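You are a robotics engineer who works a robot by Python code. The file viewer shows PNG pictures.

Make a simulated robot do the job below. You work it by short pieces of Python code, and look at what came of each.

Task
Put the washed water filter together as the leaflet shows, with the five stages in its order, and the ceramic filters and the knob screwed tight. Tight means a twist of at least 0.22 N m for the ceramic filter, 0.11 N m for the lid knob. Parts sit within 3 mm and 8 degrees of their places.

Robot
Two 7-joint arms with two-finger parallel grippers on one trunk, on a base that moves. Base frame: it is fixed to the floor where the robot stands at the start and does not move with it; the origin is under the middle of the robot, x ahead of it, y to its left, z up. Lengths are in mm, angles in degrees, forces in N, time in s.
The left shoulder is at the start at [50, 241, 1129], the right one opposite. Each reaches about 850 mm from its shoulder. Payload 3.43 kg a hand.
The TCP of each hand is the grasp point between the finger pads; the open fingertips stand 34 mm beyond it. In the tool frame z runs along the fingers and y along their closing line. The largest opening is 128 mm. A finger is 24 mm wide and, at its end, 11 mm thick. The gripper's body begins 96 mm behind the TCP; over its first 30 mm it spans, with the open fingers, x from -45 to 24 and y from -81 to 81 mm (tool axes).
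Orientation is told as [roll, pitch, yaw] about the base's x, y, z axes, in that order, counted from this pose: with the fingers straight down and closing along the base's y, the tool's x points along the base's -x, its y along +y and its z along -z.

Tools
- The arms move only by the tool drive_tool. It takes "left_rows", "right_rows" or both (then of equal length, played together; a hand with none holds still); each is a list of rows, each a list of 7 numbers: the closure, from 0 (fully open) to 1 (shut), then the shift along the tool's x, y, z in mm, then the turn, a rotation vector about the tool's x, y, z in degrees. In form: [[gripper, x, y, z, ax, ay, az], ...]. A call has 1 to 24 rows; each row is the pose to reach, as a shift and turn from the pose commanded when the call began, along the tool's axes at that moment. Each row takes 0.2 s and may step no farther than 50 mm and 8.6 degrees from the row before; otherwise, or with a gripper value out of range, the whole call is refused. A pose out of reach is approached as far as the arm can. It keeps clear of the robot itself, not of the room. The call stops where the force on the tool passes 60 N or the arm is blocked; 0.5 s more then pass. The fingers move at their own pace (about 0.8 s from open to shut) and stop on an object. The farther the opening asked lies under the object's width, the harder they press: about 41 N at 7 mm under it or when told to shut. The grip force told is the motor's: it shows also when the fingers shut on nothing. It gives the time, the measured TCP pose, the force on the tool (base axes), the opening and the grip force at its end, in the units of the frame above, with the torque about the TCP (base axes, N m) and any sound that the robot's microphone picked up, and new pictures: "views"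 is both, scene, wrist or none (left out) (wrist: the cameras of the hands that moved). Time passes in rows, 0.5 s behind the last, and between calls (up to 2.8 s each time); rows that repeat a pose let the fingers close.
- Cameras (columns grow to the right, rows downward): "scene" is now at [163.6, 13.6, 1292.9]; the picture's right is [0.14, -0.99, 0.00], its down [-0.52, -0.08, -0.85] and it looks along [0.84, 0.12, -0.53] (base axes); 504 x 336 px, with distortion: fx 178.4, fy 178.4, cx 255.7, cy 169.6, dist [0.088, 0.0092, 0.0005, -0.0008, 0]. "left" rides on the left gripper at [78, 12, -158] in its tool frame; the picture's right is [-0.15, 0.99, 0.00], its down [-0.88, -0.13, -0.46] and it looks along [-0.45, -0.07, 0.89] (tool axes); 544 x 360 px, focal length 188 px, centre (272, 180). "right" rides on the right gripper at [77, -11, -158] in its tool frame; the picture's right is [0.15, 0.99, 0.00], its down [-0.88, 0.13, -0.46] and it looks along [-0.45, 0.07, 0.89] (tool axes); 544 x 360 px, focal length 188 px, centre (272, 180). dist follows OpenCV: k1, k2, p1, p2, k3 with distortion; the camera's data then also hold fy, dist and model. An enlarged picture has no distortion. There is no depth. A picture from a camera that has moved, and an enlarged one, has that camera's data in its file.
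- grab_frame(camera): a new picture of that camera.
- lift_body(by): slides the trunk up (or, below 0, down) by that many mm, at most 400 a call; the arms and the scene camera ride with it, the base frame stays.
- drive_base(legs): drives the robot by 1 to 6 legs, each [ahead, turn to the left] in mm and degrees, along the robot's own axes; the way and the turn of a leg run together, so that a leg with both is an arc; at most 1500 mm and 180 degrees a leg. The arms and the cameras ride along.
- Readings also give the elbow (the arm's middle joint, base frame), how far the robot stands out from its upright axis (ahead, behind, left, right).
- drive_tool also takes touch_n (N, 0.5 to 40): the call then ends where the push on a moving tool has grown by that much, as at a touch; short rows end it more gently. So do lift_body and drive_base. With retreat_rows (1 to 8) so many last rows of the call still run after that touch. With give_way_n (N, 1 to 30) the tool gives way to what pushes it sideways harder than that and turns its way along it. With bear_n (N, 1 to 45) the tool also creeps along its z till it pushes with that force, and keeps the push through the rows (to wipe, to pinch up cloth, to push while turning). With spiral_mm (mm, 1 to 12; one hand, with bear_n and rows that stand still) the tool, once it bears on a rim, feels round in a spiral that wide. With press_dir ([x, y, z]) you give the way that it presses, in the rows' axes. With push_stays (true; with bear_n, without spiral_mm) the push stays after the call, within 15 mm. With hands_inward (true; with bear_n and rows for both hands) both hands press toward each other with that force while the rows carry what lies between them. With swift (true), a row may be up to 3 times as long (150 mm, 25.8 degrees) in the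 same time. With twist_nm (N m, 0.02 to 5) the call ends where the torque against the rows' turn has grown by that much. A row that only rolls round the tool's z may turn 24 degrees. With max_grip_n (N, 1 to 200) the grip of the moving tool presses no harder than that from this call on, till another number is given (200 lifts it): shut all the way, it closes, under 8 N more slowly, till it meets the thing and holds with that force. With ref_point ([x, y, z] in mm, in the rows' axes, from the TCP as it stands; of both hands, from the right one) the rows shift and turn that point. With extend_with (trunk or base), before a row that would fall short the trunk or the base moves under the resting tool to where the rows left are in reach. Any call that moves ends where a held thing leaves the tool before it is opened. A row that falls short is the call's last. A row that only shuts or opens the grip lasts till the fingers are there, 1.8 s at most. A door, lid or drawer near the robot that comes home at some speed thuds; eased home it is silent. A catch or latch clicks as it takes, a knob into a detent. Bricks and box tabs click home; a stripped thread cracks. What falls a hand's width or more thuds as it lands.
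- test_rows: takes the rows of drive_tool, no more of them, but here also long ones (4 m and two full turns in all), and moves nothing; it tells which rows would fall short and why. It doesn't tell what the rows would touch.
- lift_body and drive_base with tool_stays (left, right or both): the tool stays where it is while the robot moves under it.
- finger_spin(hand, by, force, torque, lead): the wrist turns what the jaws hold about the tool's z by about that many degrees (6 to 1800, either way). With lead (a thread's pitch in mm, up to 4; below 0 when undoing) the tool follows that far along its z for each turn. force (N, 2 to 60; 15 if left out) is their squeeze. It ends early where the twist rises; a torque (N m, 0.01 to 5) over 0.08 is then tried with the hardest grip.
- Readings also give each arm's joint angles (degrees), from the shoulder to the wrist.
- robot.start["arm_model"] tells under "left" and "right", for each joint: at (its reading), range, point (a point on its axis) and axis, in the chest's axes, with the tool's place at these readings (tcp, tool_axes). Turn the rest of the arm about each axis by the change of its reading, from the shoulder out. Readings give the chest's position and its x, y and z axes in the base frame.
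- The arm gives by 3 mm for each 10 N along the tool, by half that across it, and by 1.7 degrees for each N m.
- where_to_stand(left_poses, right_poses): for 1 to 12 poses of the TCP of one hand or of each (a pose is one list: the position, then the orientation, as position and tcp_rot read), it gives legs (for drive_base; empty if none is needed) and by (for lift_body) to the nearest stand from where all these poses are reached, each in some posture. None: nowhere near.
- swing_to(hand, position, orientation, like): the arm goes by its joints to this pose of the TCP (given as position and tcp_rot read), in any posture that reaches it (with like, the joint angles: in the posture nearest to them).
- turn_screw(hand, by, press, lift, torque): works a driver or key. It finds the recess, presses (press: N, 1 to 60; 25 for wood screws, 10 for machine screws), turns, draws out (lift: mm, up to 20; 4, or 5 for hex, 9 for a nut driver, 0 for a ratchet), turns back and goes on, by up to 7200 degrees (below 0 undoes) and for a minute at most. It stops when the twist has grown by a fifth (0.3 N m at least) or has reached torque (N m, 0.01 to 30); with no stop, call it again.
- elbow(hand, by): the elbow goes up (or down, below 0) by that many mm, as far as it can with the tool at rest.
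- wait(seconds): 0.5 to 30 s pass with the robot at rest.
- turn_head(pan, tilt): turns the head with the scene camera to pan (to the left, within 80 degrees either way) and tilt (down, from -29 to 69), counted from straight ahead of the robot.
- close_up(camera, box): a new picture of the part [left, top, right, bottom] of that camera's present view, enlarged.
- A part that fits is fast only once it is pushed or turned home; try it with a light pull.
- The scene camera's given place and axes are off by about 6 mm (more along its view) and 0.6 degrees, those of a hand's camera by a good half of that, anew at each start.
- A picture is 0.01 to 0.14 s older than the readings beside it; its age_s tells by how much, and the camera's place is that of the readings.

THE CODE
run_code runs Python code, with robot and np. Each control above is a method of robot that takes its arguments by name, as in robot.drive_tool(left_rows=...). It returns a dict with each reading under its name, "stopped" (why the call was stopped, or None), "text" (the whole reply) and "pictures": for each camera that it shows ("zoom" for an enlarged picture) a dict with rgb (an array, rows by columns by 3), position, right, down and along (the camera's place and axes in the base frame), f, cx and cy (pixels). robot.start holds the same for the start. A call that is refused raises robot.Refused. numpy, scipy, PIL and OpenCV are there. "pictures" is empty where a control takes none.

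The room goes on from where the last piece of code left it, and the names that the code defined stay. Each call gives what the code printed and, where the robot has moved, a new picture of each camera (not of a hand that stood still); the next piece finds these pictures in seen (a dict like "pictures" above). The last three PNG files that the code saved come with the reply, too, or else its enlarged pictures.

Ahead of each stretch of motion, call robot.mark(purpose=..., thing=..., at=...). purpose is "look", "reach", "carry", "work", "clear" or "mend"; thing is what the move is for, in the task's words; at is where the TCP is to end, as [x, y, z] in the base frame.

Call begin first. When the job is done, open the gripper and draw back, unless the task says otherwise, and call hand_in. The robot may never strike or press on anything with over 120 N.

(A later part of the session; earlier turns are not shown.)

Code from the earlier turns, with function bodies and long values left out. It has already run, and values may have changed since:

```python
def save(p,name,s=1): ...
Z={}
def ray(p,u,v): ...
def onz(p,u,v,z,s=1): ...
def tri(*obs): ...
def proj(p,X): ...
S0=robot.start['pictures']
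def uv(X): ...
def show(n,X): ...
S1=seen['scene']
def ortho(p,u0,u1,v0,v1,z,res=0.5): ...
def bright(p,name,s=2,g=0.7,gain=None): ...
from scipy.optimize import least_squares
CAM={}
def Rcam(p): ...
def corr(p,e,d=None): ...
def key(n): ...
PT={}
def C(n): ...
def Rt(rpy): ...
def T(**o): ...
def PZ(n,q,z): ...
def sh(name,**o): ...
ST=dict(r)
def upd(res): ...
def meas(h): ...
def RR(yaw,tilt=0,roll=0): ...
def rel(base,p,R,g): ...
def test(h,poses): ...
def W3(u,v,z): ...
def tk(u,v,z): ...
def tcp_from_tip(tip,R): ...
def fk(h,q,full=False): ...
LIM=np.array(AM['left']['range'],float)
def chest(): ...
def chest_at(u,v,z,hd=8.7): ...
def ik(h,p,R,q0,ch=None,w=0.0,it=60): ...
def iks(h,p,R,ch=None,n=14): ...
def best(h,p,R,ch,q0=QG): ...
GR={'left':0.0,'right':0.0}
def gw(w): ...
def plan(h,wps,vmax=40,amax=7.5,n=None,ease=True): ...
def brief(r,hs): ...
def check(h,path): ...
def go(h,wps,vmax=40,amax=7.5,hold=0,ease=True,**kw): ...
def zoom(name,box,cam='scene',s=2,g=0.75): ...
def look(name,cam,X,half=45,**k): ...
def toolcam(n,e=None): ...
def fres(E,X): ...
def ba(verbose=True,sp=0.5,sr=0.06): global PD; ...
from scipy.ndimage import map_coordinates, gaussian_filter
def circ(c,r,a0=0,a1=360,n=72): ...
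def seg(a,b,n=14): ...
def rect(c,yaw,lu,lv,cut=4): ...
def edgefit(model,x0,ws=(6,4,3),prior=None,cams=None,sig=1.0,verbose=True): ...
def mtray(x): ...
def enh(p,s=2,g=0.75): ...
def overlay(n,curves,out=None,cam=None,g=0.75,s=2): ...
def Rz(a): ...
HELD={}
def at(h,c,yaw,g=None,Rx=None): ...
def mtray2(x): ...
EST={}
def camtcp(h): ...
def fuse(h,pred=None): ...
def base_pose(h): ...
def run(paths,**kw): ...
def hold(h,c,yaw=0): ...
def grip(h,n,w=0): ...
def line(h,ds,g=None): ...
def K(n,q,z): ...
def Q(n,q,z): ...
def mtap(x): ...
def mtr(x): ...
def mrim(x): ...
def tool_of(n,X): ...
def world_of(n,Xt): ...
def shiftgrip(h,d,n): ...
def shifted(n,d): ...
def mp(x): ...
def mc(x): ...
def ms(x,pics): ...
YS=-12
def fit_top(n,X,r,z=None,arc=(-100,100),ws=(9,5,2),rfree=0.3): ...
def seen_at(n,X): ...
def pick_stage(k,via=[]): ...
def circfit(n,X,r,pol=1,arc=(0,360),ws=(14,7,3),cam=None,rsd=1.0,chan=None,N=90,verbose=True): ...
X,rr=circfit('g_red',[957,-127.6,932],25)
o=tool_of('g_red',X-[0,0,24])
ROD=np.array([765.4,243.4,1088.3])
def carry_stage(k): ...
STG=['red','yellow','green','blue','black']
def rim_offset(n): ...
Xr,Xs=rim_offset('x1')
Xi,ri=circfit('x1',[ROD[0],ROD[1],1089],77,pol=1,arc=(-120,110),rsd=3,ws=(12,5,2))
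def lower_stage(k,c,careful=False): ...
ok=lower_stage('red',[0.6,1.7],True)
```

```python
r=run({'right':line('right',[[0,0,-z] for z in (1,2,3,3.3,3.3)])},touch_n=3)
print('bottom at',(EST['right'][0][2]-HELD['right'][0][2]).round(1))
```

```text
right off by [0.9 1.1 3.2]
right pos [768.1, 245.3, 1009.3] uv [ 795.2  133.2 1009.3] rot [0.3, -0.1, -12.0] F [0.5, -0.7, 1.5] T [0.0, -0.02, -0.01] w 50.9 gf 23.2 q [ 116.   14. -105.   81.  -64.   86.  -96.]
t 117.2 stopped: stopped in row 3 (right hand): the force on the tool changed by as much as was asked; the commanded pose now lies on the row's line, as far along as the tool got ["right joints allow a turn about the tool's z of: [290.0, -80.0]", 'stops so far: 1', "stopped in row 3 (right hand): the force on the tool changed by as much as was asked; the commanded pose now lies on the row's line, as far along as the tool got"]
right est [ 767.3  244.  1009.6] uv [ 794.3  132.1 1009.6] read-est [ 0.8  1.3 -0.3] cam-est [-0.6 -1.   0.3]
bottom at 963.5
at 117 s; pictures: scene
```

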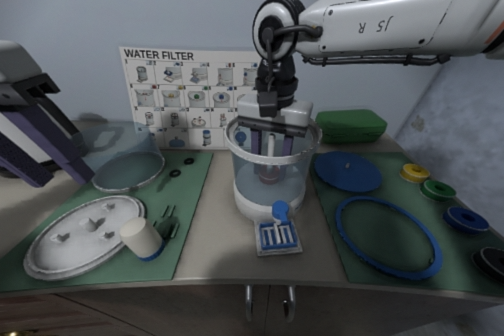

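```python
FLOOR=963.3
def release(h,w):
    GR[h]=gw(w); return upd(robot.drive_tool(**{h+'_rows':[[GR[h],0,0,0,0,0,0]]}))
def leave_tank(X):
    t,R=EST['right']; d=(np.array(X)-t)*[1,1,0]; b=t*[1,1,0]; w=[]
    if t[2]<1090: w.append((b+[0,0,1110],R,gw(66)))
    return w+[(b+d*0.06+[0,0,1150],R,gw(70)),(b+d*0.36+[0,0,1152],RR(YS),gw(70)),(b+d*0.8+[0,0,1065],RR(YS),gw(70))]
def pick_stage(k,via=[]):
    X=np.array([PT[k][0],PT[k][1],931.8]); tg=np.array([X[0],X[1],953.4])
    robot.mark(purpose="reach",thing=k+" stage",at=tg.tolist())
    path=plan('right',via+[(tg+[0,0,38],RR(YS),gw(70))],vmax=45)
    cl=min([p[2]-34.4-1101.4 for p,R,g in path if 25<np.linalg.norm((p-ROD)[:2])<93.4+52]+[99]); print('over rim',round(cl,1))
    if cl<5 or not check('right',path): return False
    r=run({'right':path}); n='s_'+k; look(n,'right',X,half=50)
    Xs,rs=circfit(n,X,25.4,ws=(20,8,3),rsd=0.3); overlay(n,[circ(Xs,rs)])
    Xw=seen_at(n,Xs); print('stage at',Xw,'expected',X)
    if np.linalg.norm((Xw-X)[:2])>5: return False
    r=go('right',[(np.array([Xw[0],Xw[1],953.4]),RR(YS),gw(64))],vmax=22)
    r=grip('right',25)
    if not 47<r['right_gripper_width']<53: return False
    n2='g_'+k; look(n2,'right',X,half=50); t,R=EST['right']; X2=world_of(n2,[0,0,21.8])
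    Xs,rs=circfit(n2,X2,25.5,ws=(20,8,3),rsd=0.3); overlay(n2,[circ(Xs,rs)])
    o=tool_of(n2,Xs-[0,0,24]); print('bottom centre in tool',o)
    HELD['right']=(o,R.T@Rz(YS)); return True
def lower_stage(k,c):
    zb=FLOOR+24*STG.index(k); t,R=EST['right']; zt=zb+HELD['right'][0][2]; c=np.array([c[0],c[1],0.])
    D=t[2]-(zt+2.5); zs=[2,7,15]
    n=max(1,int(np.ceil((D-15-4)/24))); zs+=list(np.linspace(15,D-4,n+1)[1:])+[D]
    r=run({'right':line('right',[c+[0,0,-z] for z in zs])})
    if r['stopped'] or np.abs(r['right_contact_force']).max()>12: return False
    if r['right_contact_force'][2]<3: r=run({'right':line('right',[[0,0,-z] for z in (1.5,3,4.5,6,7)])},touch_n=3)
    print('bottom at',(EST['right'][0][2]-HELD['right'][0][2]).round(1),'expected',zb)
    return abs(EST['right'][0][2]-zt)<3
ROD=np.array([765.8,243.9,1088.3])
def next_stage(k):
    robot.mark(purpose="clear",thing=STG[STG.index(k)-1]+" stage",at=[766,244,1150])
    release('right',66)
    if not pick_stage(k,leave_tank(PT[k])): return None
    if not carry_stage(k): return None
    n='h_'+k; look(n,'right',ROD,half=110); Xr,Xs=rim_offset(n); c=(Xr-Xs)[:2]+[-0.4,0]; print('correction',c); return c
c=next_stage('yellow')
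```

```text
over rim 15.3
every row is in reach
right pos [885.1, -139.3, 990.8] uv [ 856.2 -264.1  990.8] rot [0.0, -0.2, -12.0] F [-0.5, 0.4, 0.5] T [0.02, -0.01, 0.03] w 70.0 gf 0.1 q [ 113.   52. -110.   66.  -77.   94. -147.]
t 121.5 stopped: None ["right joints allow a turn about the tool's z of: [320.0, -20.0]", 'stops so far: 1']
right est [ 884.9 -140.1  991. ] uv [ 855.9 -264.9  991. ] read-est [ 0.2  0.8 -0.2] cam-est [ 0.5 -0.1 -0.4]
s_yellow circle [ 886.51 -141.58   25.48] med 0.0 used 90
stage at [ 886.01 -141.27  932.24] expected [ 884.47 -140.43  931.8 ]
right pos [886.2, -140.6, 953.7] uv [ 857.1 -265.6  953.7] rot [0.0, -0.2, -12.0] F [-0.2, 0.1, -0.4] T [-0.02, 0.04, -0.01] w 63.7 gf 0.1 q [ 109.   53. -110.   68.  -78.   90. -147.]
t 122.6 stopped: None ["right joints allow a turn about the tool's z of: [320.0, -20.0]", 'stops so far: 1']
right est [ 885.7 -140.9  953.6] uv [ 856.5 -265.8  953.6] read-est [0.5 0.3 0.1] cam-est [-0.8  0.2  0.3]
right pos [886.2, -140.6, 953.7] uv [ 857.1 -265.6  953.7] rot [0.0, -0.2, -12.1] F [-0.9, -0.3, 2.0] T [-0.05, 0.0, 0.0] w 50.2 gf 23.8 q [ 109.   53. -110.   68.  -78.   90. -147.]
t 124.0 stopped: None ["right joints allow a turn about the tool's z of: [320.0, -20.0]", 'stops so far: 1']
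g_yellow circle [ 884.32 -141.04   25.43] med 0.02 used 87
bottom centre in tool [ 0.65 -0.37 45.8 ]
over rim 15.4
every row is in reach
right pos [766.9, 244.8, 1142.2] uv [ 794.   132.9 1142.2] rot [0.1, 0.3, -11.6] F [-0.2, -0.2, -0.4] T [0.0, 0.01, 0.02] w 50.2 gf 24.3 q [ 127.    8. -102.   64.  -54.  101. -104.]
t 128.0 stopped: None ["right joints allow a turn about the tool's z of: [300.0, -70.0]", 'stops so far: 1']
right est [ 766.3  244.2 1141. ] uv [ 793.3  132.4 1141. ] read-est [0.6 0.6 1.2] cam-est [-0.7 -0.5  1.5]
h_yellow circle [765.1  243.11  93.48] med 0.01 used 60
correction [ 0.11 -0.2 ]
at 128 s; pictures: scene, right, s_yellow.png, g_yellow.png, h_yellow.png
```

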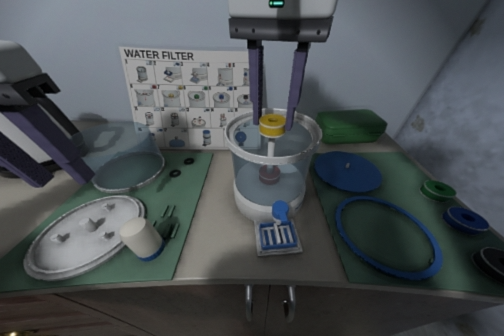

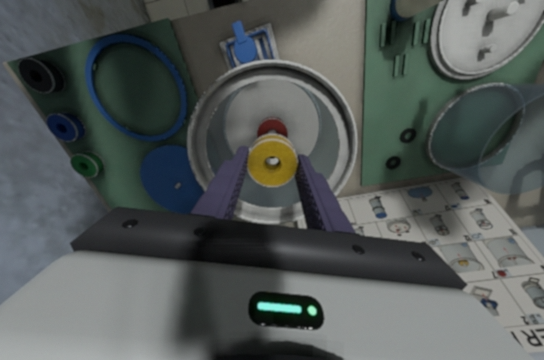

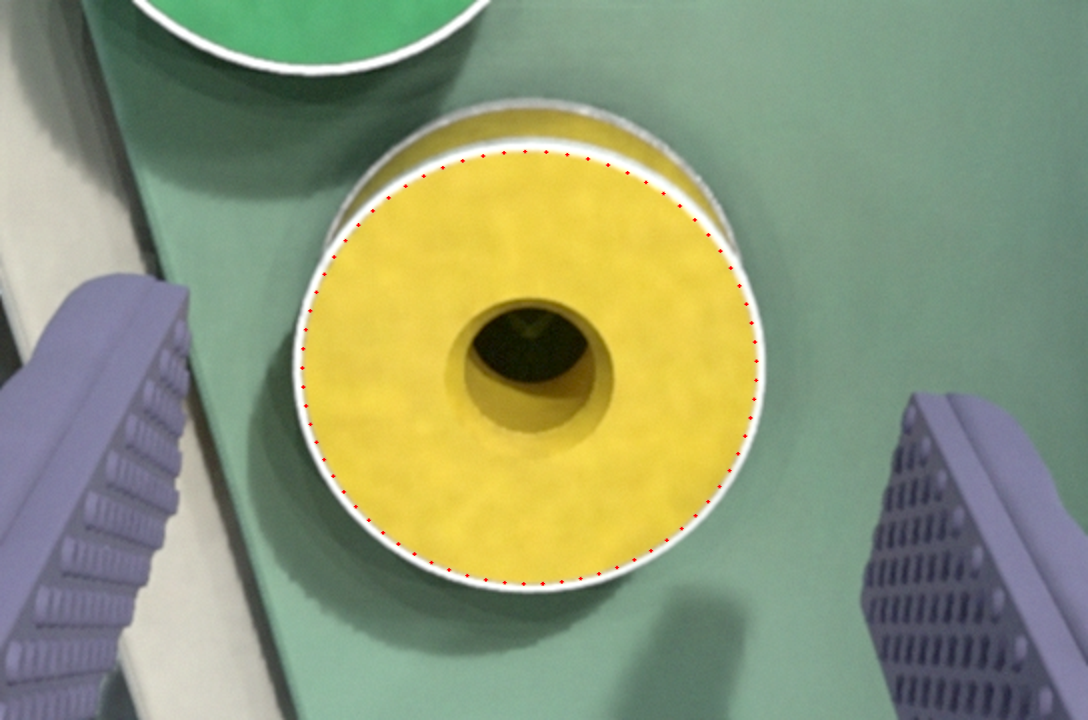

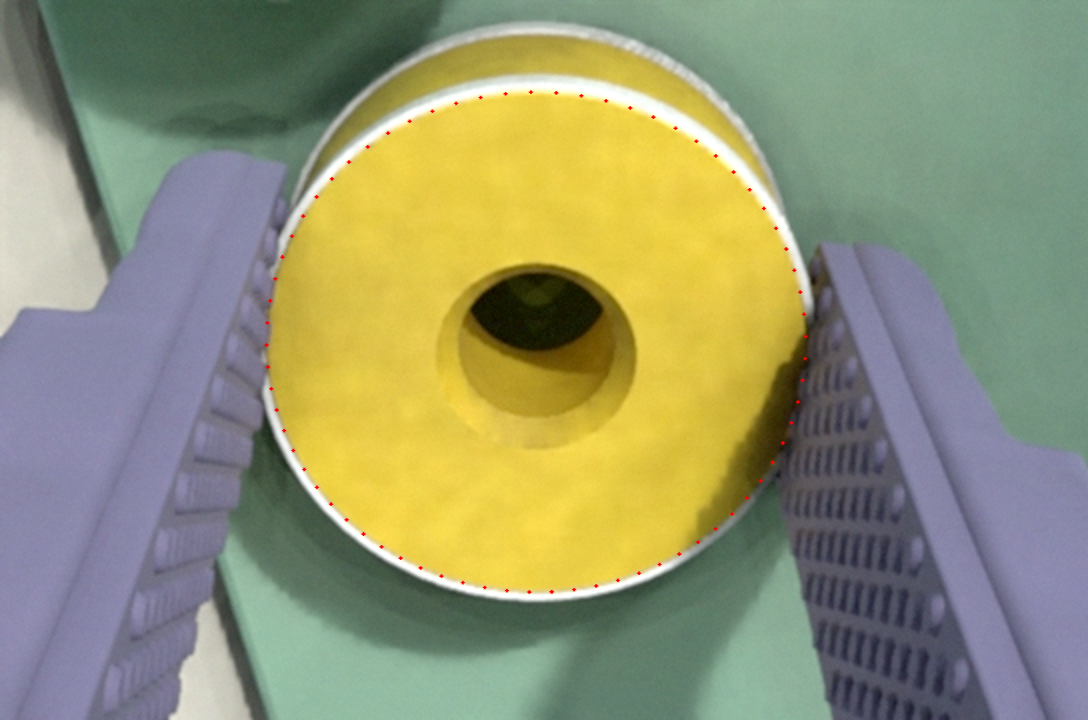

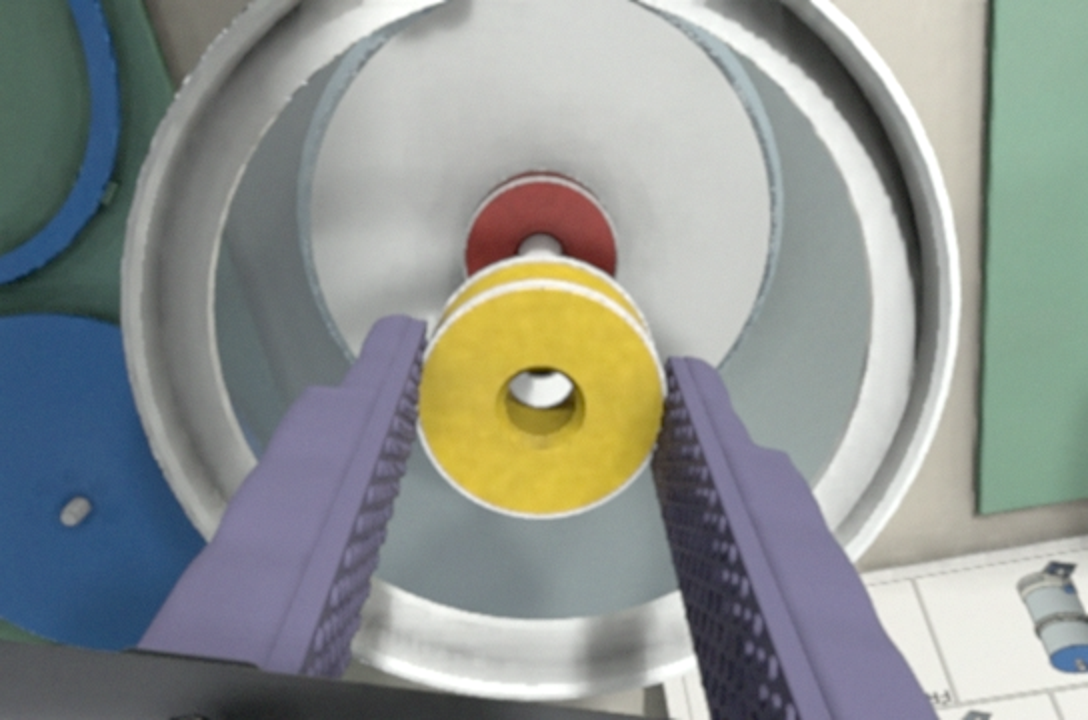

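```python
ok=lower_stage('yellow',c); print(ok)
if ok: c=next_stage('green')
look('x4','scene',[ROD[0],ROD[1],1040],half=55)
```

```text
right pos [765.5, 243.7, 1036.4] uv [ 792.4  132.  1036.4] rot [0.3, 0.3, -11.5] F [0.9, 2.3, 0.6] T [0.06, 0.03, 0.02] w 50.2 gf 24.1 q [ 120.   13. -106.   79.  -60.   87.  -98.]
t 129.9 stopped: None ["right joints allow a turn about the tool's z of: [290.0, -80.0]", 'stops so far: 1']
right est [ 766.   243.7 1035.7] uv [ 792.9  131.9 1035.7] read-est [-0.5  0.   0.7] cam-est [-0.1 -0.4 -0.5]
right off by [-0.7  1.1  4.3]
right pos [765.3, 244.8, 1033.0] uv [ 792.4  133.1 1033. ] rot [0.2, 0.2, -11.5] F [-0.5, 2.8, 0.4] T [0.05, -0.01, -0.01] w 50.2 gf 24.2 q [ 120.   13. -106.   79.  -60.   87.  -98.]
t 131.1 stopped: stopped in row 3 (right hand): the force on the tool changed by as much as was asked; the commanded pose now lies on the row's line, as far along as the tool got ["right joints allow a turn about the tool's z of: [290.0, -80.0]", 'stops so far: 1', "stopped in row 3 (right hand): the force on the tool changed by as much as was asked; the commanded pose now lies on the row's line, as far along as the tool got"]
right est [ 765.1  244.5 1033.8] uv [ 792.1  132.9 1033.8] read-est [ 0.2  0.3 -0.8] cam-est [-0.2 -0.2  0.6]
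bottom at 988.0 expected 987.3
True
over rim 15.0
every row is in reach
right pos [822.9, -161.0, 992.3] uv [ 791.5 -276.7  992.3] rot [0.0, -0.2, -12.0] F [0.4, -0.5, -0.6] T [0.0, -0.02, 0.01] w 70.3 gf 0.1 q [ 120.   65. -113.   84.  -78.   95. -142.]
t 135.4 stopped: None ["right joints allow a turn about the tool's z of: [310.0, -30.0]", 'stops so far: 1']
right est [ 822.9 -161.1  991.5] uv [ 791.5 -276.8  991.5] read-est [-0.   0.1  0.8] cam-est [-0.3 -2.  -0.4]
s_green circle [ 824.38 -160.7    25.6 ] med 0.0 used 90
stage at [ 824.73 -158.55  932.22] expected [ 823.15 -159.6   931.8 ]
right pos [824.6, -158.7, 954.4] uv [ 793.5 -274.7  954.4] rot [-0.1, 0.0, -11.8] F [-0.6, -0.3, -0.8] T [0.01, -0.02, 0.01] w 64.5 gf 0.0 q [ 116.   66. -114.   86.  -80.   91. -141.]
t 136.3 stopped: None ["right joints allow a turn about the tool's z of: [310.0, -30.0]", 'stops so far: 1']
right est [ 824.3 -158.8  954. ] uv [ 793.2 -274.7  954. ] read-est [0.3 0.1 0.4] cam-est [-0.9 -0.4  0.4]
right pos [824.7, -158.9, 954.0] uv [ 793.6 -274.9  954. ] rot [-0.1, 0.0, -12.3] F [-0.2, -0.2, -0.1] T [0.02, -0.01, 0.0] w 50.4 gf 24.5 q [ 118.   65. -117.   86.  -79.   90. -141.]
t 137.6 stopped: None ["right joints allow a turn about the tool's z of: [310.0, -30.0]", 'stops so far: 1']
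g_green circle [ 824.84 -160.54   25.58] med 0.03 used 89
bottom centre in tool [-0.8  -0.28 45.8 ]
over rim 15.4
every row is in reach
right pos [766.8, 244.3, 1137.1] uv [ 793.8  132.4 1137.1] rot [-0.1, 0.0, -12.4] F [-0.5, -0.3, 0.4] T [0.0, 0.01, -0.01] w 50.4 gf 23.7 q [ 127.    9. -102.   66.  -54.  100. -103.]
t 141.0 stopped: None ["right joints allow a turn about the tool's z of: [290.0, -70.0]", 'stops so far: 1']
right est [ 765.6  244.  1138.1] uv [ 792.6  132.3 1138.1] read-est [ 1.2  0.3 -1. ] cam-est [-0.2 -0.9 -0.5]
h_green circle [764.95 243.27  93.2 ] med 0.05 used 51
correction [-1.47  0.95]
at 141 s; pictures: scene, right, g_green.png, h_green.png, x4.png
```

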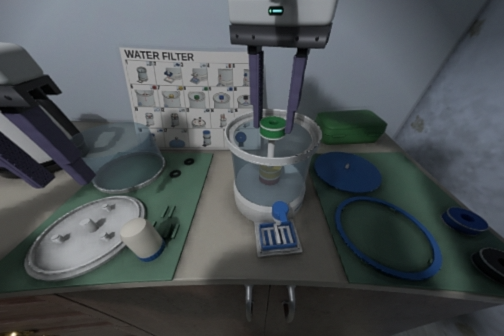

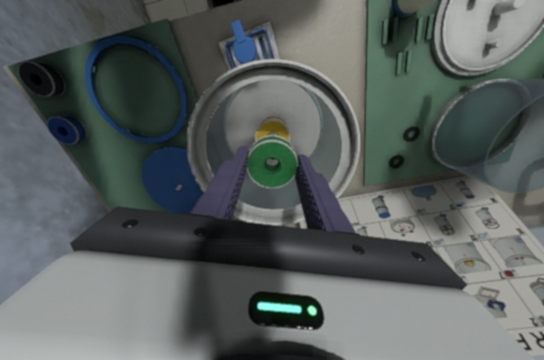

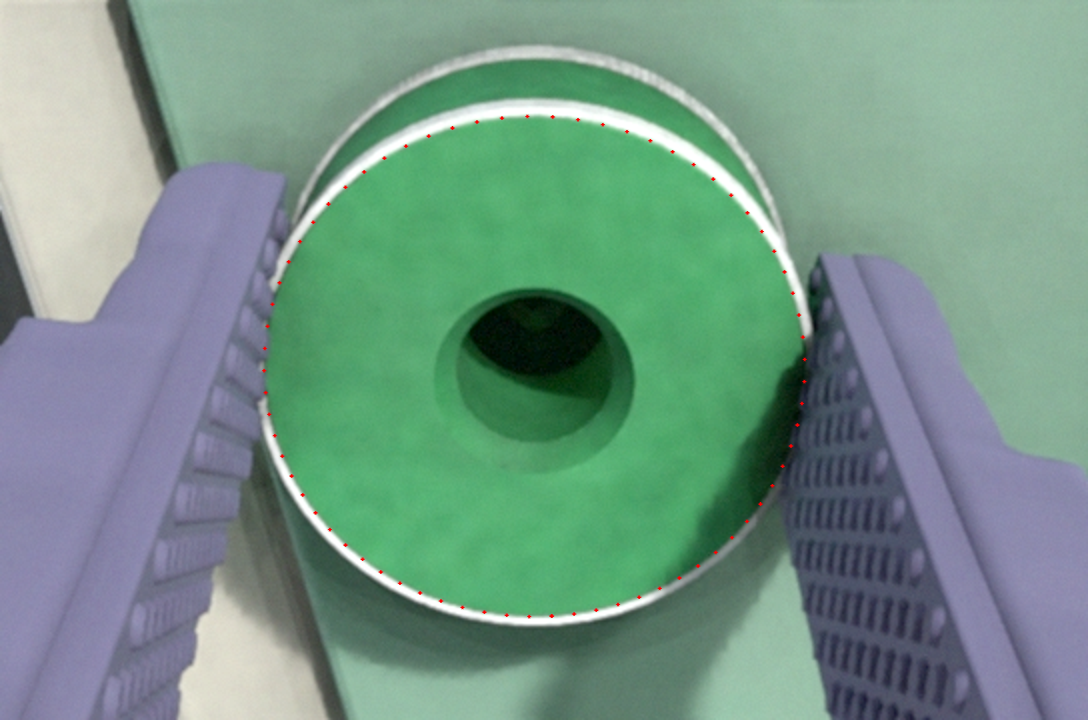

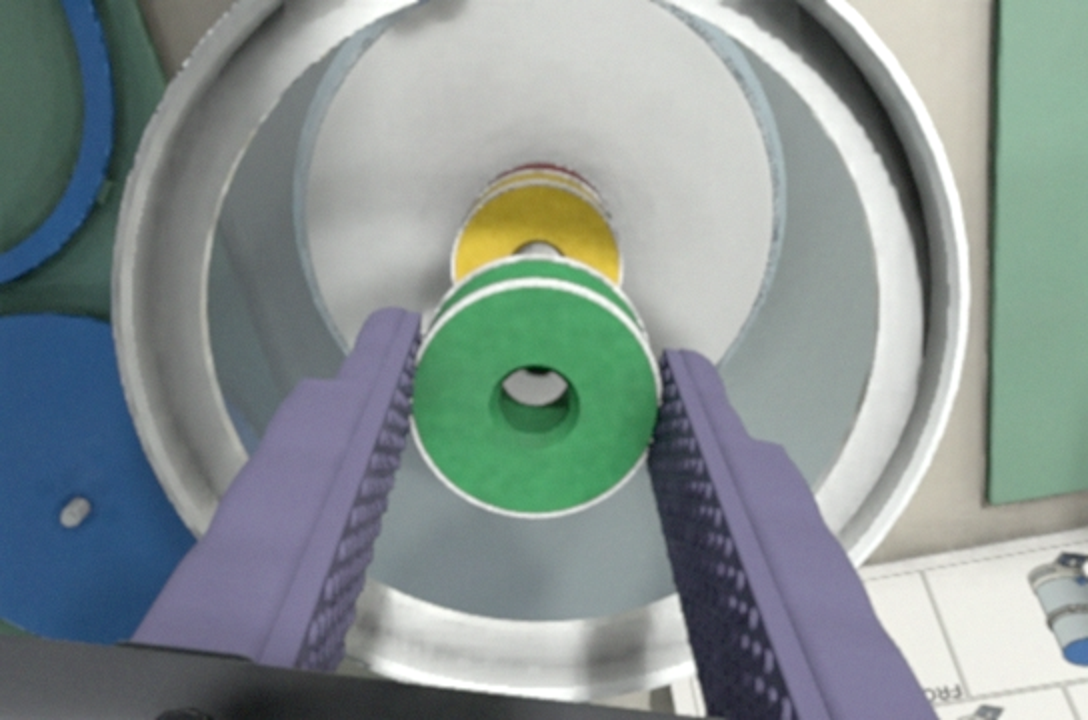

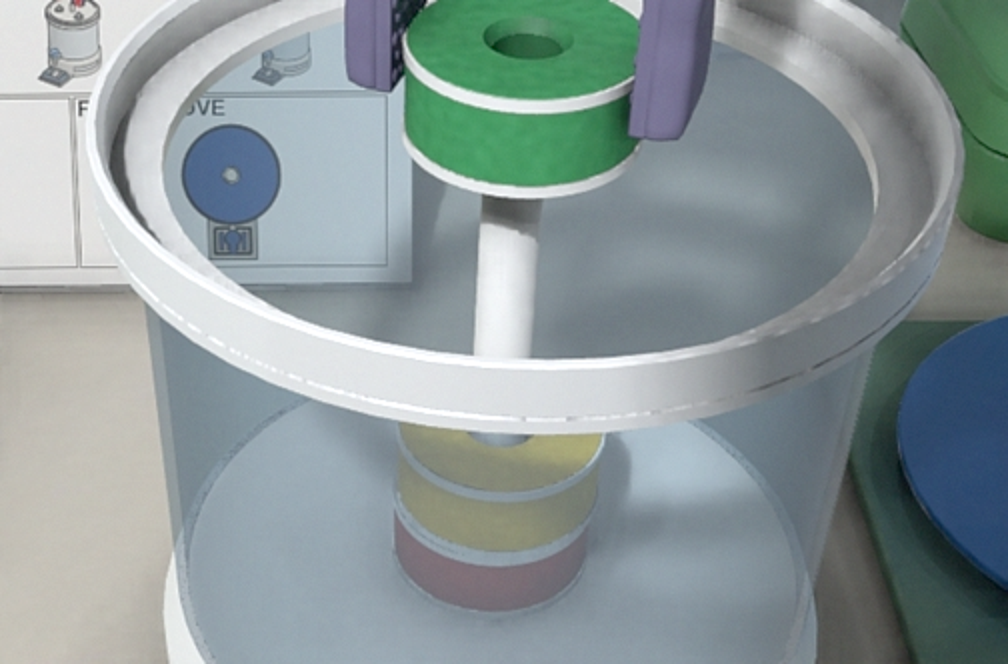

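```python
ok=lower_stage('green',c+[0.4,0.3]); print(ok)
if ok: c=next_stage('blue')
```

```text
right pos [765.1, 246.5, 1061.6] uv [ 792.4  134.9 1061.6] rot [-0.2, 0.1, -12.3] F [-2.7, -0.4, 0.1] T [-0.03, 0.1, 0.0] w 50.4 gf 23.9 q [ 121.   12. -104.   76.  -59.   91.  -98.]
t 142.7 stopped: None ["right joints allow a turn about the tool's z of: [290.0, -80.0]", 'stops so far: 1']
right est [ 765.1  245.  1060.8] uv [ 792.2  133.4 1060.8] read-est [-0.   1.5  0.8] cam-est [ 0.8 -1.4  1. ]
right pos [765.4, 245.0, 1055.9] uv [ 792.5  133.3 1055.9] rot [-0.1, 0.0, -12.4] F [0.8, -0.3, 0.1] T [0.0, 0.03, 0.03] w 50.4 gf 23.6 q [ 121.   12. -104.   77.  -59.   90.  -98.]
t 143.9 stopped: None ["right joints allow a turn about the tool's z of: [290.0, -80.0]", 'stops so far: 1']
right est [ 765.4  244.6 1055. ] uv [ 792.5  133.  1055. ] read-est [0.  0.4 0.9] cam-est [ 0.4 -0.8  0.9]
bottom at 1009.2 expected 1011.3
True
over rim 15.4
every row is in reach
right pos [746.6, -160.8, 988.4] uv [ 716.  -265.6  988.4] rot [0.2, 0.0, -11.8] F [0.0, -0.2, 0.1] T [-0.01, -0.01, 0.02] w 69.3 gf 0.1 q [ 125.   78. -112.  104.  -80.  100. -134.]
t 148.2 stopped: None ["right joints allow a turn about the tool's z of: [300.0, -30.0]", 'stops so far: 1']
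right est [ 745.8 -161.1  988.4] uv [ 715.2 -265.8  988.4] read-est [0.8 0.3 0. ] cam-est [-0.6 -0.2 -0. ]
s_blue circle [ 744.37 -163.26   25.6 ] med 0.0 used 90
stage at [ 744.99 -162.94  931.81] expected [ 743.43 -162.26  931.8 ]
right pos [745.3, -162.5, 952.4] uv [ 714.5 -267.1  952.4] rot [0.1, -0.1, -11.9] F [0.4, 0.3, 0.0] T [-0.02, -0.01, 0.0] w 64.5 gf 0.1 q [ 121.   80. -114.  106.  -83.   95. -134.]
t 149.2 stopped: None ["right joints allow a turn about the tool's z of: [300.0, -30.0]", 'stops so far: 1']
right est [ 745.3 -163.1  953.2] uv [ 714.4 -267.7  953.2] read-est [-0.   0.6 -0.8] cam-est [ 0.5 -0.7  0.3]
right pos [745.1, -163.2, 953.2] uv [ 714.2 -267.8  953.2] rot [0.1, -0.2, -11.9] F [0.2, 0.8, -0.1] T [-0.02, 0.06, -0.04] w 50.3 gf 24.5 q [ 121.   80. -114.  106.  -83.   95. -134.]
t 150.5 stopped: None ["right joints allow a turn about the tool's z of: [300.0, -30.0]", 'stops so far: 1']
g_blue circle [ 744.35 -164.32   25.61] med 0.01 used 88
bottom centre in tool [-0.17 -0.32 45.8 ]
over rim 15.4
every row is in reach
right pos [762.5, 244.3, 1140.8] uv [ 789.5  133.  1140.8] rot [0.1, -0.1, -11.9] F [0.3, 0.3, -0.7] T [-0.01, 0.0, 0.01] w 50.3 gf 24.1 q [ 127.    9. -102.   66.  -54.  100. -103.]
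t 154.0 stopped: None ["right joints allow a turn about the tool's z of: [290.0, -70.0]", 'stops so far: 1']
right est [ 763.9  244.  1140.1] uv [ 790.9  132.5 1140.1] read-est [-1.4  0.3  0.7] cam-est [-1.2 -0.6  0.7]
h_blue circle [765.03 244.17  93.36] med 0.08 used 52
correction [1.81 1.27]
at 154 s; pictures: scene, s_blue.png, g_blue.png, h_blue.png
```

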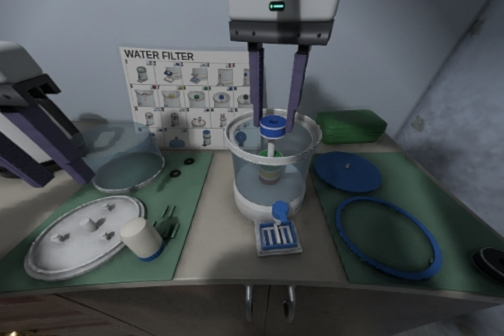

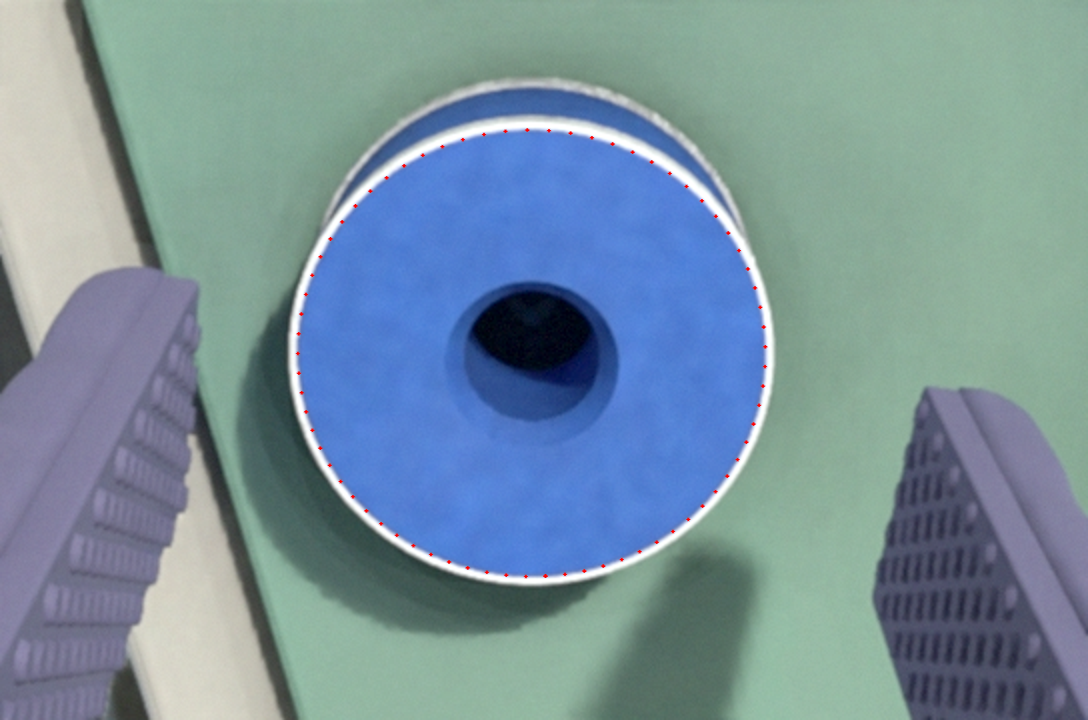

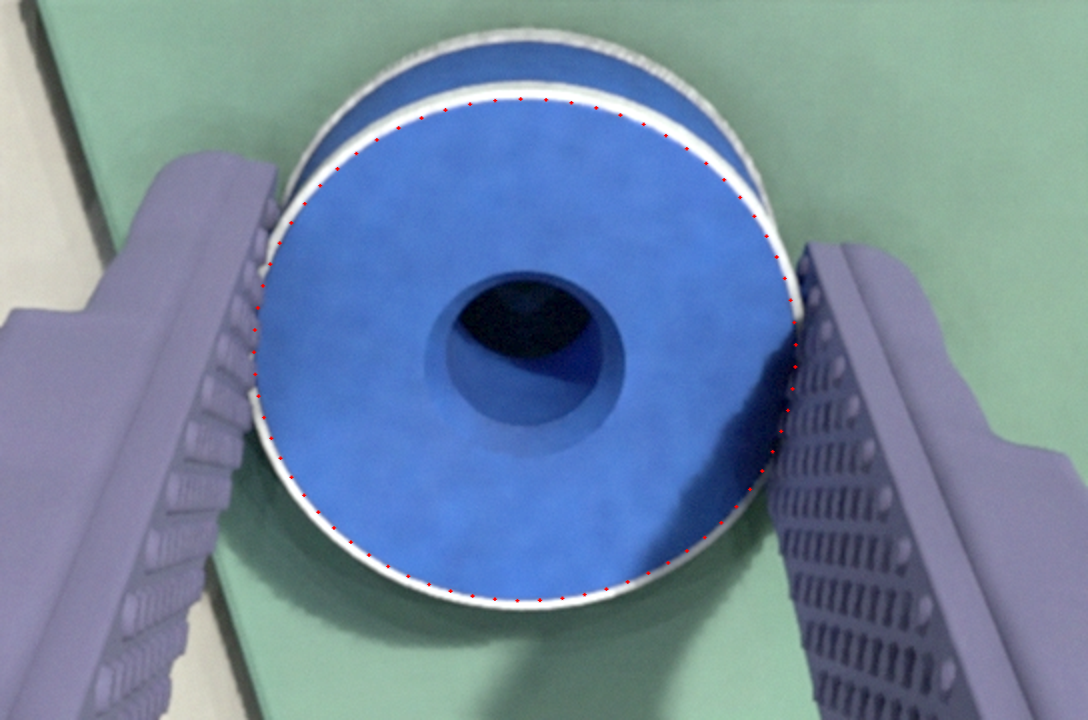

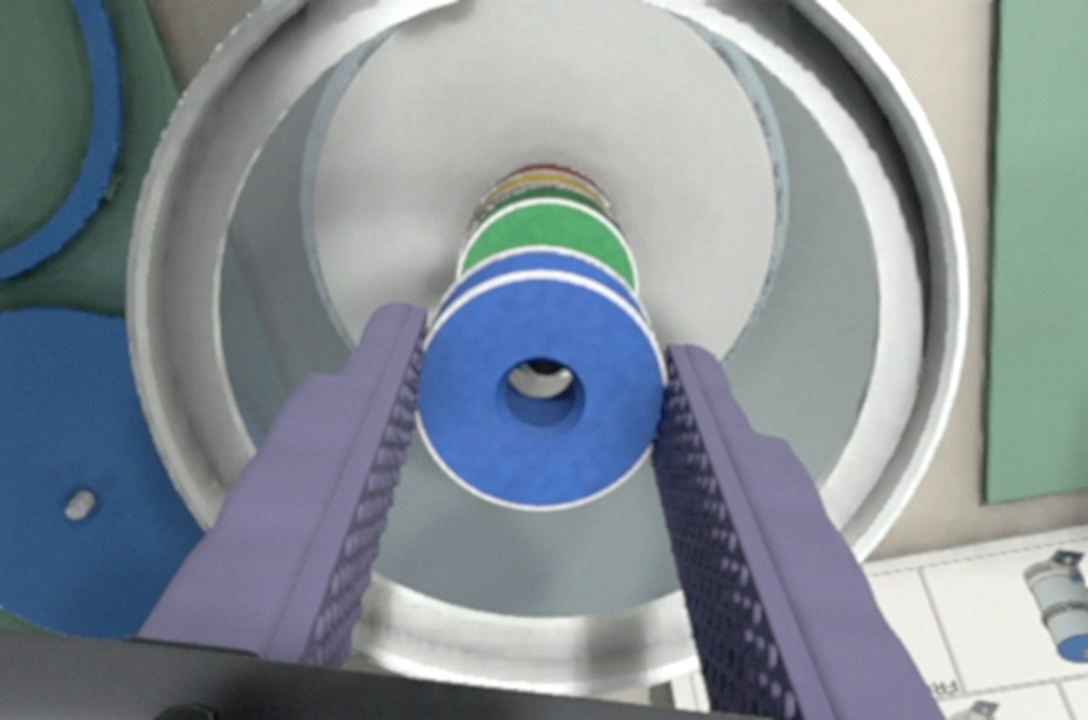

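```python
FLOOR=963.3-3*0.7
ok=lower_stage('blue',c+[0.3,0]); print(ok)
Z['S0']=S0['scene']; CAM['S0']='scene'; Z['S1']=S1; CAM['S1']='scene'
sh('stain',S0=(747,248),S1=(920,123))
sh('stain2',S0=(774,231),S1=(987,87))
print('stands out',ST['stands out'],'elbow',uv(ST['right_elbow']))
for q in ([121,80,-114,106,-83,95,-134],[125,78,-112,104,-80,100,-134]):
    c_,Rc=chest(); print(uv(c_+Rc@fk('right',q,True)[2][3]))
for q in [(226,140),(222,75),(214,0)]:
    Z['R0']=S0['right'];CAM['R0']='right'; print(uv(onz(C('R0'),*q,0)))
for s in ([125,85,-114,120,-83,95,-134],[150,65,-140,120,-70,95,-134]):
    q,e,m,el=ik('right',W3(627,-249,953),RR(YS),s,w=0.0); print(q.round(),e,m,uv(el))
```

```text
right pos [766.4, 245.6, 1082.6] uv [ 793.6  133.8 1082.6] rot [0.2, 0.0, -11.9] F [-2.5, -0.5, -0.1] T [-0.01, 0.06, -0.01] w 50.3 gf 23.8 q [ 123.   11. -104.   74.  -58.   93. -100.]
t 155.4 stopped: None ["right joints allow a turn about the tool's z of: [290.0, -70.0]", 'stops so far: 1']
right est [ 766.   245.3 1082.1] uv [ 793.1  133.5 1082.1] read-est [0.4 0.3 0.5] cam-est [-0.4 -0.2  0.4]
right off by [-0.7  0.1  2.8]
right pos [765.3, 245.4, 1077.9] uv [ 792.5  133.7 1077.9] rot [0.2, -0.1, -11.9] F [-0.2, -0.1, 0.2] T [-0.03, 0.0, -0.01] w 50.3 gf 23.9 q [ 122.   12. -104.   74.  -58.   93. -100.]
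t 157.0 stopped: stopped in row 5 (right hand): the force on the tool changed by as much as was asked; the commanded pose now lies on the row's line, as far along as the tool got ["right joints allow a turn about the tool's z of: [290.0, -70.0]", 'stops so far: 1', "stopped in row 5 (right hand): the force on the tool changed by as much as was asked; the commanded pose now lies on the row's line, as far along as the tool got"]
right est [ 765.   244.5 1078.2] uv [ 792.   132.9 1078.2] read-est [ 0.3  0.9 -0.3] cam-est [-0.2 -0.7  0.2]
bottom at 1032.4 expected 1033.1999999999998
True
stain [ 891.4 -323.2 1071.7] uv [ 836.2 -447.  1071.7] [2.0, 2.0]
stain2 [ 841.2 -328.5 1118.2] uv [ 785.7 -445.1 1118.2] [0.6, 0.6]
stands out [524.0, 280.0, 568.0, 351.0] elbow [ 628.2 -117.2 1288.9]
[ 435.1 -378.3 1158.2]
[ 441.3 -375.5 1169.4]
[ 676.9 -455.7    0. ]
[ 234.8 -434.7    0. ]
[-144.2 -436.3    0. ]
[ 127.   94. -113.  125.  -84.  103. -128.] 1.4269273609983122e-05 11.798338965071451 [ 369.5 -387.1 1118.4]
[ 162.   97. -145.  125.  -86.  108. -127.] 6.363875715153131e-07 2.2428658356801066 [ 375.9 -385.4 1095.6]
at 157 s; pictures: scene, right
```

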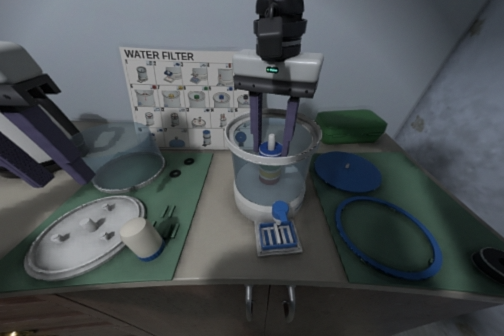

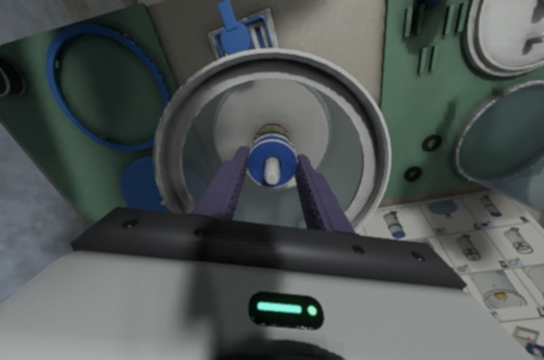

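```python
print(uv(ST['left_elbow']),ST['left_joint angles'])
def family(h,p,R,q0,ch=None,steps=60,d=4):
    out=[]
    for sg in (1,-1):
        q=np.array(q0,float); prev=None
        for i in range(steps):
            q,e,m,el=ik(h,p,R,q,ch,w=0,it=30)
            if e>1: break
            out.append((sg*i,q.copy(),m,el))
            t,Ro,P,A=fk(h,q,True); J=np.concatenate([np.cross(A,t-P).T/300,A.T]); n=np.linalg.svd(J)[2][-1]
            if prev is None: n=n*sg*np.sign(n[0])
            elif n@prev<0: n=-n
            prev=n; q=q+d*n
            if np.any(q<LIM[:,0]) or np.any(q>LIM[:,1]): break
    return sorted(out,key=lambda o:o[0])
for zc in (1128,1220):
  ch=(chest()[0]*[1,1,0]+[0,0,zc],chest()[1]); print('chest',zc)
  for s in ([127,94,-113,125,-84,103,-128],[160,15,-110,125,-30,60,-140],[140,-10,-70,125,-30,60,-140]):
    q,e,m,el=ik('right',W3(627,-249,960),RR(YS),s,ch,w=0.0,it=200)
    if e>1: print('no');continue
    for i,q,m,el in family('right',W3(627,-249,960),RR(YS),q,ch)[::4]: print(i,q.round(),round(m),uv(el))
    print()
```

```text
[ 502.7  668.6 1213.6] [121.8, 61.7, -91.6, 107.3, -66.9, 110.2, -125.1]
chest 1128
-55 [  -1.  147.  -22.  125.  -42.   49. -155.] 0 [ 390.9 -253.9 1382. ]
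-51 [   3.  139.  -20.  125.  -51.   55. -148.] 8 [ 375.9 -286.3 1357. ]
-47 [   7.  130.  -18.  125.  -59.   63. -142.] 17 [ 363.7 -317.7 1323.8]
-43 [  12.  121.  -16.  125.  -66.   71. -137.] 19 [ 356.  -345.4 1283.3]
-39 [  18.  112.  -16.  125.  -71.   81. -133.] 19 [ 353.6 -366.8 1238.1]
-35 [  27.  104.  -20.  125.  -76.   89. -130.] 19 [ 356.2 -379.5 1195.9]
-31 [  38.   99.  -28.  125.  -78.   94. -129.] 19 [ 360.  -384.5 1168.7]
-27 [  50.   96.  -38.  125.  -80.   97. -129.] 18 [ 362.7 -386.1 1154.3]
-23 [  61.   95.  -49.  125.  -81.   99. -128.] 16 [ 364.6 -386.7 1145.7]
-19 [  73.   94.  -60.  125.  -81.  100. -128.] 15 [ 366.  -387.  1139.6]
-15 [  85.   94.  -71.  125.  -82.  101. -128.] 14 [ 367.1 -387.2 1134.9]
-11 [  96.   94.  -82.  125.  -82.  102. -128.] 13 [ 368.2 -387.2 1130.7]
-7 [ 108.   94.  -93.  125.  -82.  103. -128.] 12 [ 369.2 -387.2 1126.9]
-3 [ 119.   94. -104.  125.  -83.  104. -128.] 11 [ 370.2 -387.2 1122.9]
0 [ 128.   94. -112.  125.  -83.  104. -128.] 11 [ 371.1 -387.1 1119.7]
4 [ 139.   95. -123.  125.  -84.  105. -127.] 10 [ 372.5 -386.9 1114.8]
8 [ 151.   95. -134.  125.  -84.  107. -127.] 8 [ 374.5 -386.5 1108.4]
12 [ 163.   97. -145.  125.  -85.  109. -127.] 2 [ 377.5 -385.7 1099. ]

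-59 [   8.  128.  -17.  125.  -60.   65. -140.] 19 [ 361.4 -324.9 1314.6]
-55 [  13.  119.  -16.  125.  -67.   74. -136.] 19 [ 354.9 -351.3 1272.6]
-51 [  20.  110.  -17.  125.  -73.   83. -132.] 19 [ 353.9 -370.7 1227.1]
-47 [  29.  102.  -22.  125.  -77.   91. -130.] 19 [ 357.2 -381.3 1187.7]
-43 [  41.   98.  -30.  125.  -79.   95. -129.] 19 [ 360.8 -385.  1164.4]
-39 [  53.   96.  -41.  125.  -80.   98. -128.] 17 [ 363.2 -386.3 1151.9]
-35 [  64.   95.  -51.  125.  -81.   99. -128.] 16 [ 365.  -386.8 1144. ]
-31 [  76.   94.  -62.  125.  -81.  100. -128.] 15 [ 366.3 -387.1 1138.4]
-27 [  87.   94.  -73.  125.  -82.  101. -128.] 14 [ 367.4 -387.2 1133.8]
-23 [  99.   94.  -84.  125.  -82.  102. -128.] 13 [ 368.4 -387.2 1129.8]
-19 [ 110.   94.  -95.  125.  -83.  103. -128.] 12 [ 369.4 -387.2 1125.9]
-15 [ 122.   94. -106.  125.  -83.  104. -128.] 11 [ 370.5 -387.2 1121.9]
-11 [ 133.   94. -118.  125.  -83.  105. -127.] 10 [ 371.8 -387.  1117.4]
-7 [ 145.   95. -128.  125.  -84.  106. -127.] 9 [ 373.4 -386.8 1111.9]
-3 [ 157.   96. -139.  125.  -85.  107. -127.] 8 [ 375.7 -386.2 1104.3]
0 [ 166.   97. -147.  125.  -85.  109. -127.] 0 [ 378.5 -385.4 1095.9]

-55 [  -0.  145.  -22.  125.  -44.   50. -154.] 2 [ 388.1 -259.5 1378.2]
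-51 [   4.  137.  -19.  125.  -52.   56. -147.] 10 [ 373.5 -292.  1351.8]
-47 [   8.  129.  -17.  125.  -60.   64. -141.] 18 [ 362.  -322.9 1317.2]
-43 [  13.  119.  -16.  125.  -67.   73. -136.] 19 [ 355.1 -349.7 1275.5]
-39 [  19.  110.  -17.  125.  -72.   82. -132.] 19 [ 353.8 -369.7 1230.1]
-35 [  29.  103.  -21.  125.  -76.   90. -130.] 19 [ 356.9 -380.8 1189.9]
-31 [  40.   98.  -30.  125.  -79.   95. -129.] 19 [ 360.6 -384.9 1165.5]
-27 [  52.   96.  -40.  125.  -80.   98. -129.] 17 [ 363.1 -386.2 1152.5]
-23 [  63.   95.  -51.  125.  -81.   99. -128.] 16 [ 364.9 -386.8 1144.5]
-19 [  75.   94.  -62.  125.  -81.  100. -128.] 15 [ 366.2 -387.1 1138.7]
-15 [  87.   94.  -73.  125.  -82.  101. -128.] 14 [ 367.3 -387.2 1134.1]
-11 [  98.   94.  -84.  125.  -82.  102. -128.] 13 [ 368.3 -387.2 1130.1]
-7 [ 110.   94.  -95.  125.  -82.  103. -128.] 12 [ 369.3 -387.2 1126.2]
-3 [ 121.   94. -106.  125.  -83.  104. -128.] 11 [ 370.4 -387.2 1122.2]
0 [ 130.   94. -114.  125.  -83.  104. -128.] 11 [ 371.3 -387.1 1118.9]
4 [ 141.   95. -125.  125.  -84.  105. -127.] 10 [ 372.8 -386.9 1113.8]
8 [ 153.   96. -136.  125.  -84.  107. -127.] 8 [ 374.9 -386.4 1107. ]
12 [ 165.   97. -146.  125.  -85.  109. -127.] 1 [ 378.2 -385.5 1096.8]

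chest 1220
-59 [ -20.  147.  -24.  126.  -45.   28. -153.] 0 [ 472.2 -252.3 1453.7]
-55 [ -17.  141.  -22.  126.  -56.   33. -145.] 6 [ 454.  -277.9 1440.2]
-51 [ -13.  133.  -20.  126.  -65.   40. -138.] 14 [ 433.2 -306.3 1418.5]
-47 [  -8.  125.  -19.  126.  -73.   49. -133.] 18 [ 411.7 -334.4 1387.6]
-43 [  -2.  116.  -19.  126.  -79.   59. -131.] 18 [ 392.4 -358.1 1349.1]
-39 [   6.  108.  -22.  126.  -84.   68. -129.] 18 [ 378.  -374.1 1308.7]
-35 [  17.  102.  -29.  126.  -87.   74. -128.] 18 [ 369.9 -381.9 1277.4]
-31 [  29.   99.  -38.  126.  -89.   78. -128.] 18 [ 366.2 -384.9 1258.2]
-27 [  41.   97.  -49.  126.  -90.   80. -128.] 18 [ 364.2 -386.1 1246.2]
-23 [  52.   96.  -60.  126.  -91.   82. -128.] 18 [ 363.1 -386.7 1237.7]
-19 [  64.   96.  -70.  126.  -92.   83. -128.] 18 [ 362.2 -387.  1230.9]
-15 [  76.   95.  -81.  126.  -92.   85. -128.] 18 [ 361.6 -387.1 1225.1]
-11 [  87.   95.  -92.  126.  -93.   86. -129.] 18 [ 361.1 -387.2 1219.5]
-7 [  99.   95. -103.  126.  -93.   87. -129.] 18 [ 360.6 -387.1 1213.9]
-3 [ 110.   96. -114.  126.  -94.   88. -129.] 18 [ 360.2 -386.9 1207.8]
0 [ 119.   96. -122.  126.  -94.   89. -129.] 18 [ 359.8 -386.6 1202.4]
4 [ 131.   97. -133.  126.  -95.   91. -129.] 14 [ 359.4 -386.  1193.3]
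8 [ 143.   99. -143.  126.  -97.   93. -129.] 4 [ 359.2 -384.6 1180.2]

-59 [ -11.  130.  -20.  126.  -68.   44. -136.] 17 [ 424.8 -317.4 1407.6]
-55 [  -6.  121.  -19.  126.  -75.   53. -132.] 18 [ 403.8 -344.2 1373.4]
-51 [   1.  113.  -20.  126.  -81.   62. -130.] 18 [ 386.1 -365.3 1333.1]
-47 [  10.  105.  -24.  126.  -85.   70. -129.] 18 [ 374.2 -378.  1295. ]
-43 [  22.  100.  -33.  126.  -88.   76. -128.] 18 [ 368.1 -383.4 1268.8]
-39 [  33.   98.  -42.  126.  -90.   79. -128.] 18 [ 365.3 -385.5 1253. ]
-35 [  45.   97.  -53.  126.  -91.   81. -128.] 18 [ 363.7 -386.4 1242.6]
-31 [  57.   96.  -64.  126.  -91.   83. -128.] 18 [ 362.7 -386.8 1234.9]
-27 [  68.   95.  -75.  126.  -92.   84. -128.] 18 [ 362.  -387.1 1228.6]
-23 [  80.   95.  -86.  126.  -93.   85. -128.] 18 [ 361.4 -387.2 1222.9]
-19 [  92.   95.  -97.  126.  -93.   86. -129.] 18 [ 360.9 -387.2 1217.4]
-15 [ 103.   95. -108.  126.  -94.   87. -129.] 18 [ 360.4 -387.1 1211.6]
-11 [ 115.   96. -118.  126.  -94.   89. -129.] 18 [ 360.  -386.8 1205.1]
-7 [ 127.   97. -129.  126.  -95.   90. -129.] 18 [ 359.6 -386.3 1196.9]
-3 [ 138.   98. -140.  126.  -96.   92. -129.] 7 [ 359.2 -385.2 1185.6]
0 [ 147.  100. -147.  126.  -97.   95. -129.] 0 [ 359.2 -383.6 1173.2]

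-59 [ -16.  140.  -22.  126.  -57.   34. -144.] 7 [ 451.4 -281.5 1437.8]
-55 [ -12.  132.  -20.  126.  -66.   42. -137.] 15 [ 430.3 -310.1 1414.9]
-51 [  -7.  124.  -19.  126.  -74.   50. -133.] 18 [ 408.9 -337.9 1382.8]
-47 [  -1.  115.  -19.  126.  -80.   60. -130.] 18 [ 390.1 -360.7 1343.6]
-43 [   8.  107.  -23.  126.  -85.   69. -129.] 18 [ 376.5 -375.6 1303.8]
-39 [  19.  101.  -30.  126.  -88.   75. -128.] 18 [ 369.2 -382.5 1274.2]
-35 [  30.   99.  -40.  126.  -89.   78. -128.] 18 [ 365.8 -385.1 1256.3]
-31 [  42.   97.  -50.  126.  -90.   81. -128.] 18 [ 364.  -386.2 1244.9]
-27 [  54.   96.  -61.  126.  -91.   82. -128.] 18 [ 362.9 -386.8 1236.7]
-23 [  66.   96.  -72.  126.  -92.   84. -128.] 18 [ 362.1 -387.  1230.1]
-19 [  77.   95.  -83.  126.  -92.   85. -128.] 18 [ 361.5 -387.2 1224.3]
-15 [  89.   95.  -94.  126.  -93.   86. -129.] 18 [ 361.  -387.2 1218.8]
-11 [ 100.   95. -105.  126.  -93.   87. -129.] 18 [ 360.5 -387.1 1213.1]
-7 [ 112.   96. -116.  126.  -94.   88. -129.] 18 [ 360.1 -386.9 1206.9]
-3 [ 124.   97. -126.  126.  -95.   90. -129.] 18 [ 359.7 -386.4 1199.2]
0 [ 132.   98. -134.  126.  -95.   91. -129.] 13 [ 359.4 -385.9 1191.8]
4 [ 144.  100. -145.  126.  -97.   94. -129.] 2 [ 359.2 -384.3 1177.9]
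at 157 s; pictures: none, as the robot has not moved
```

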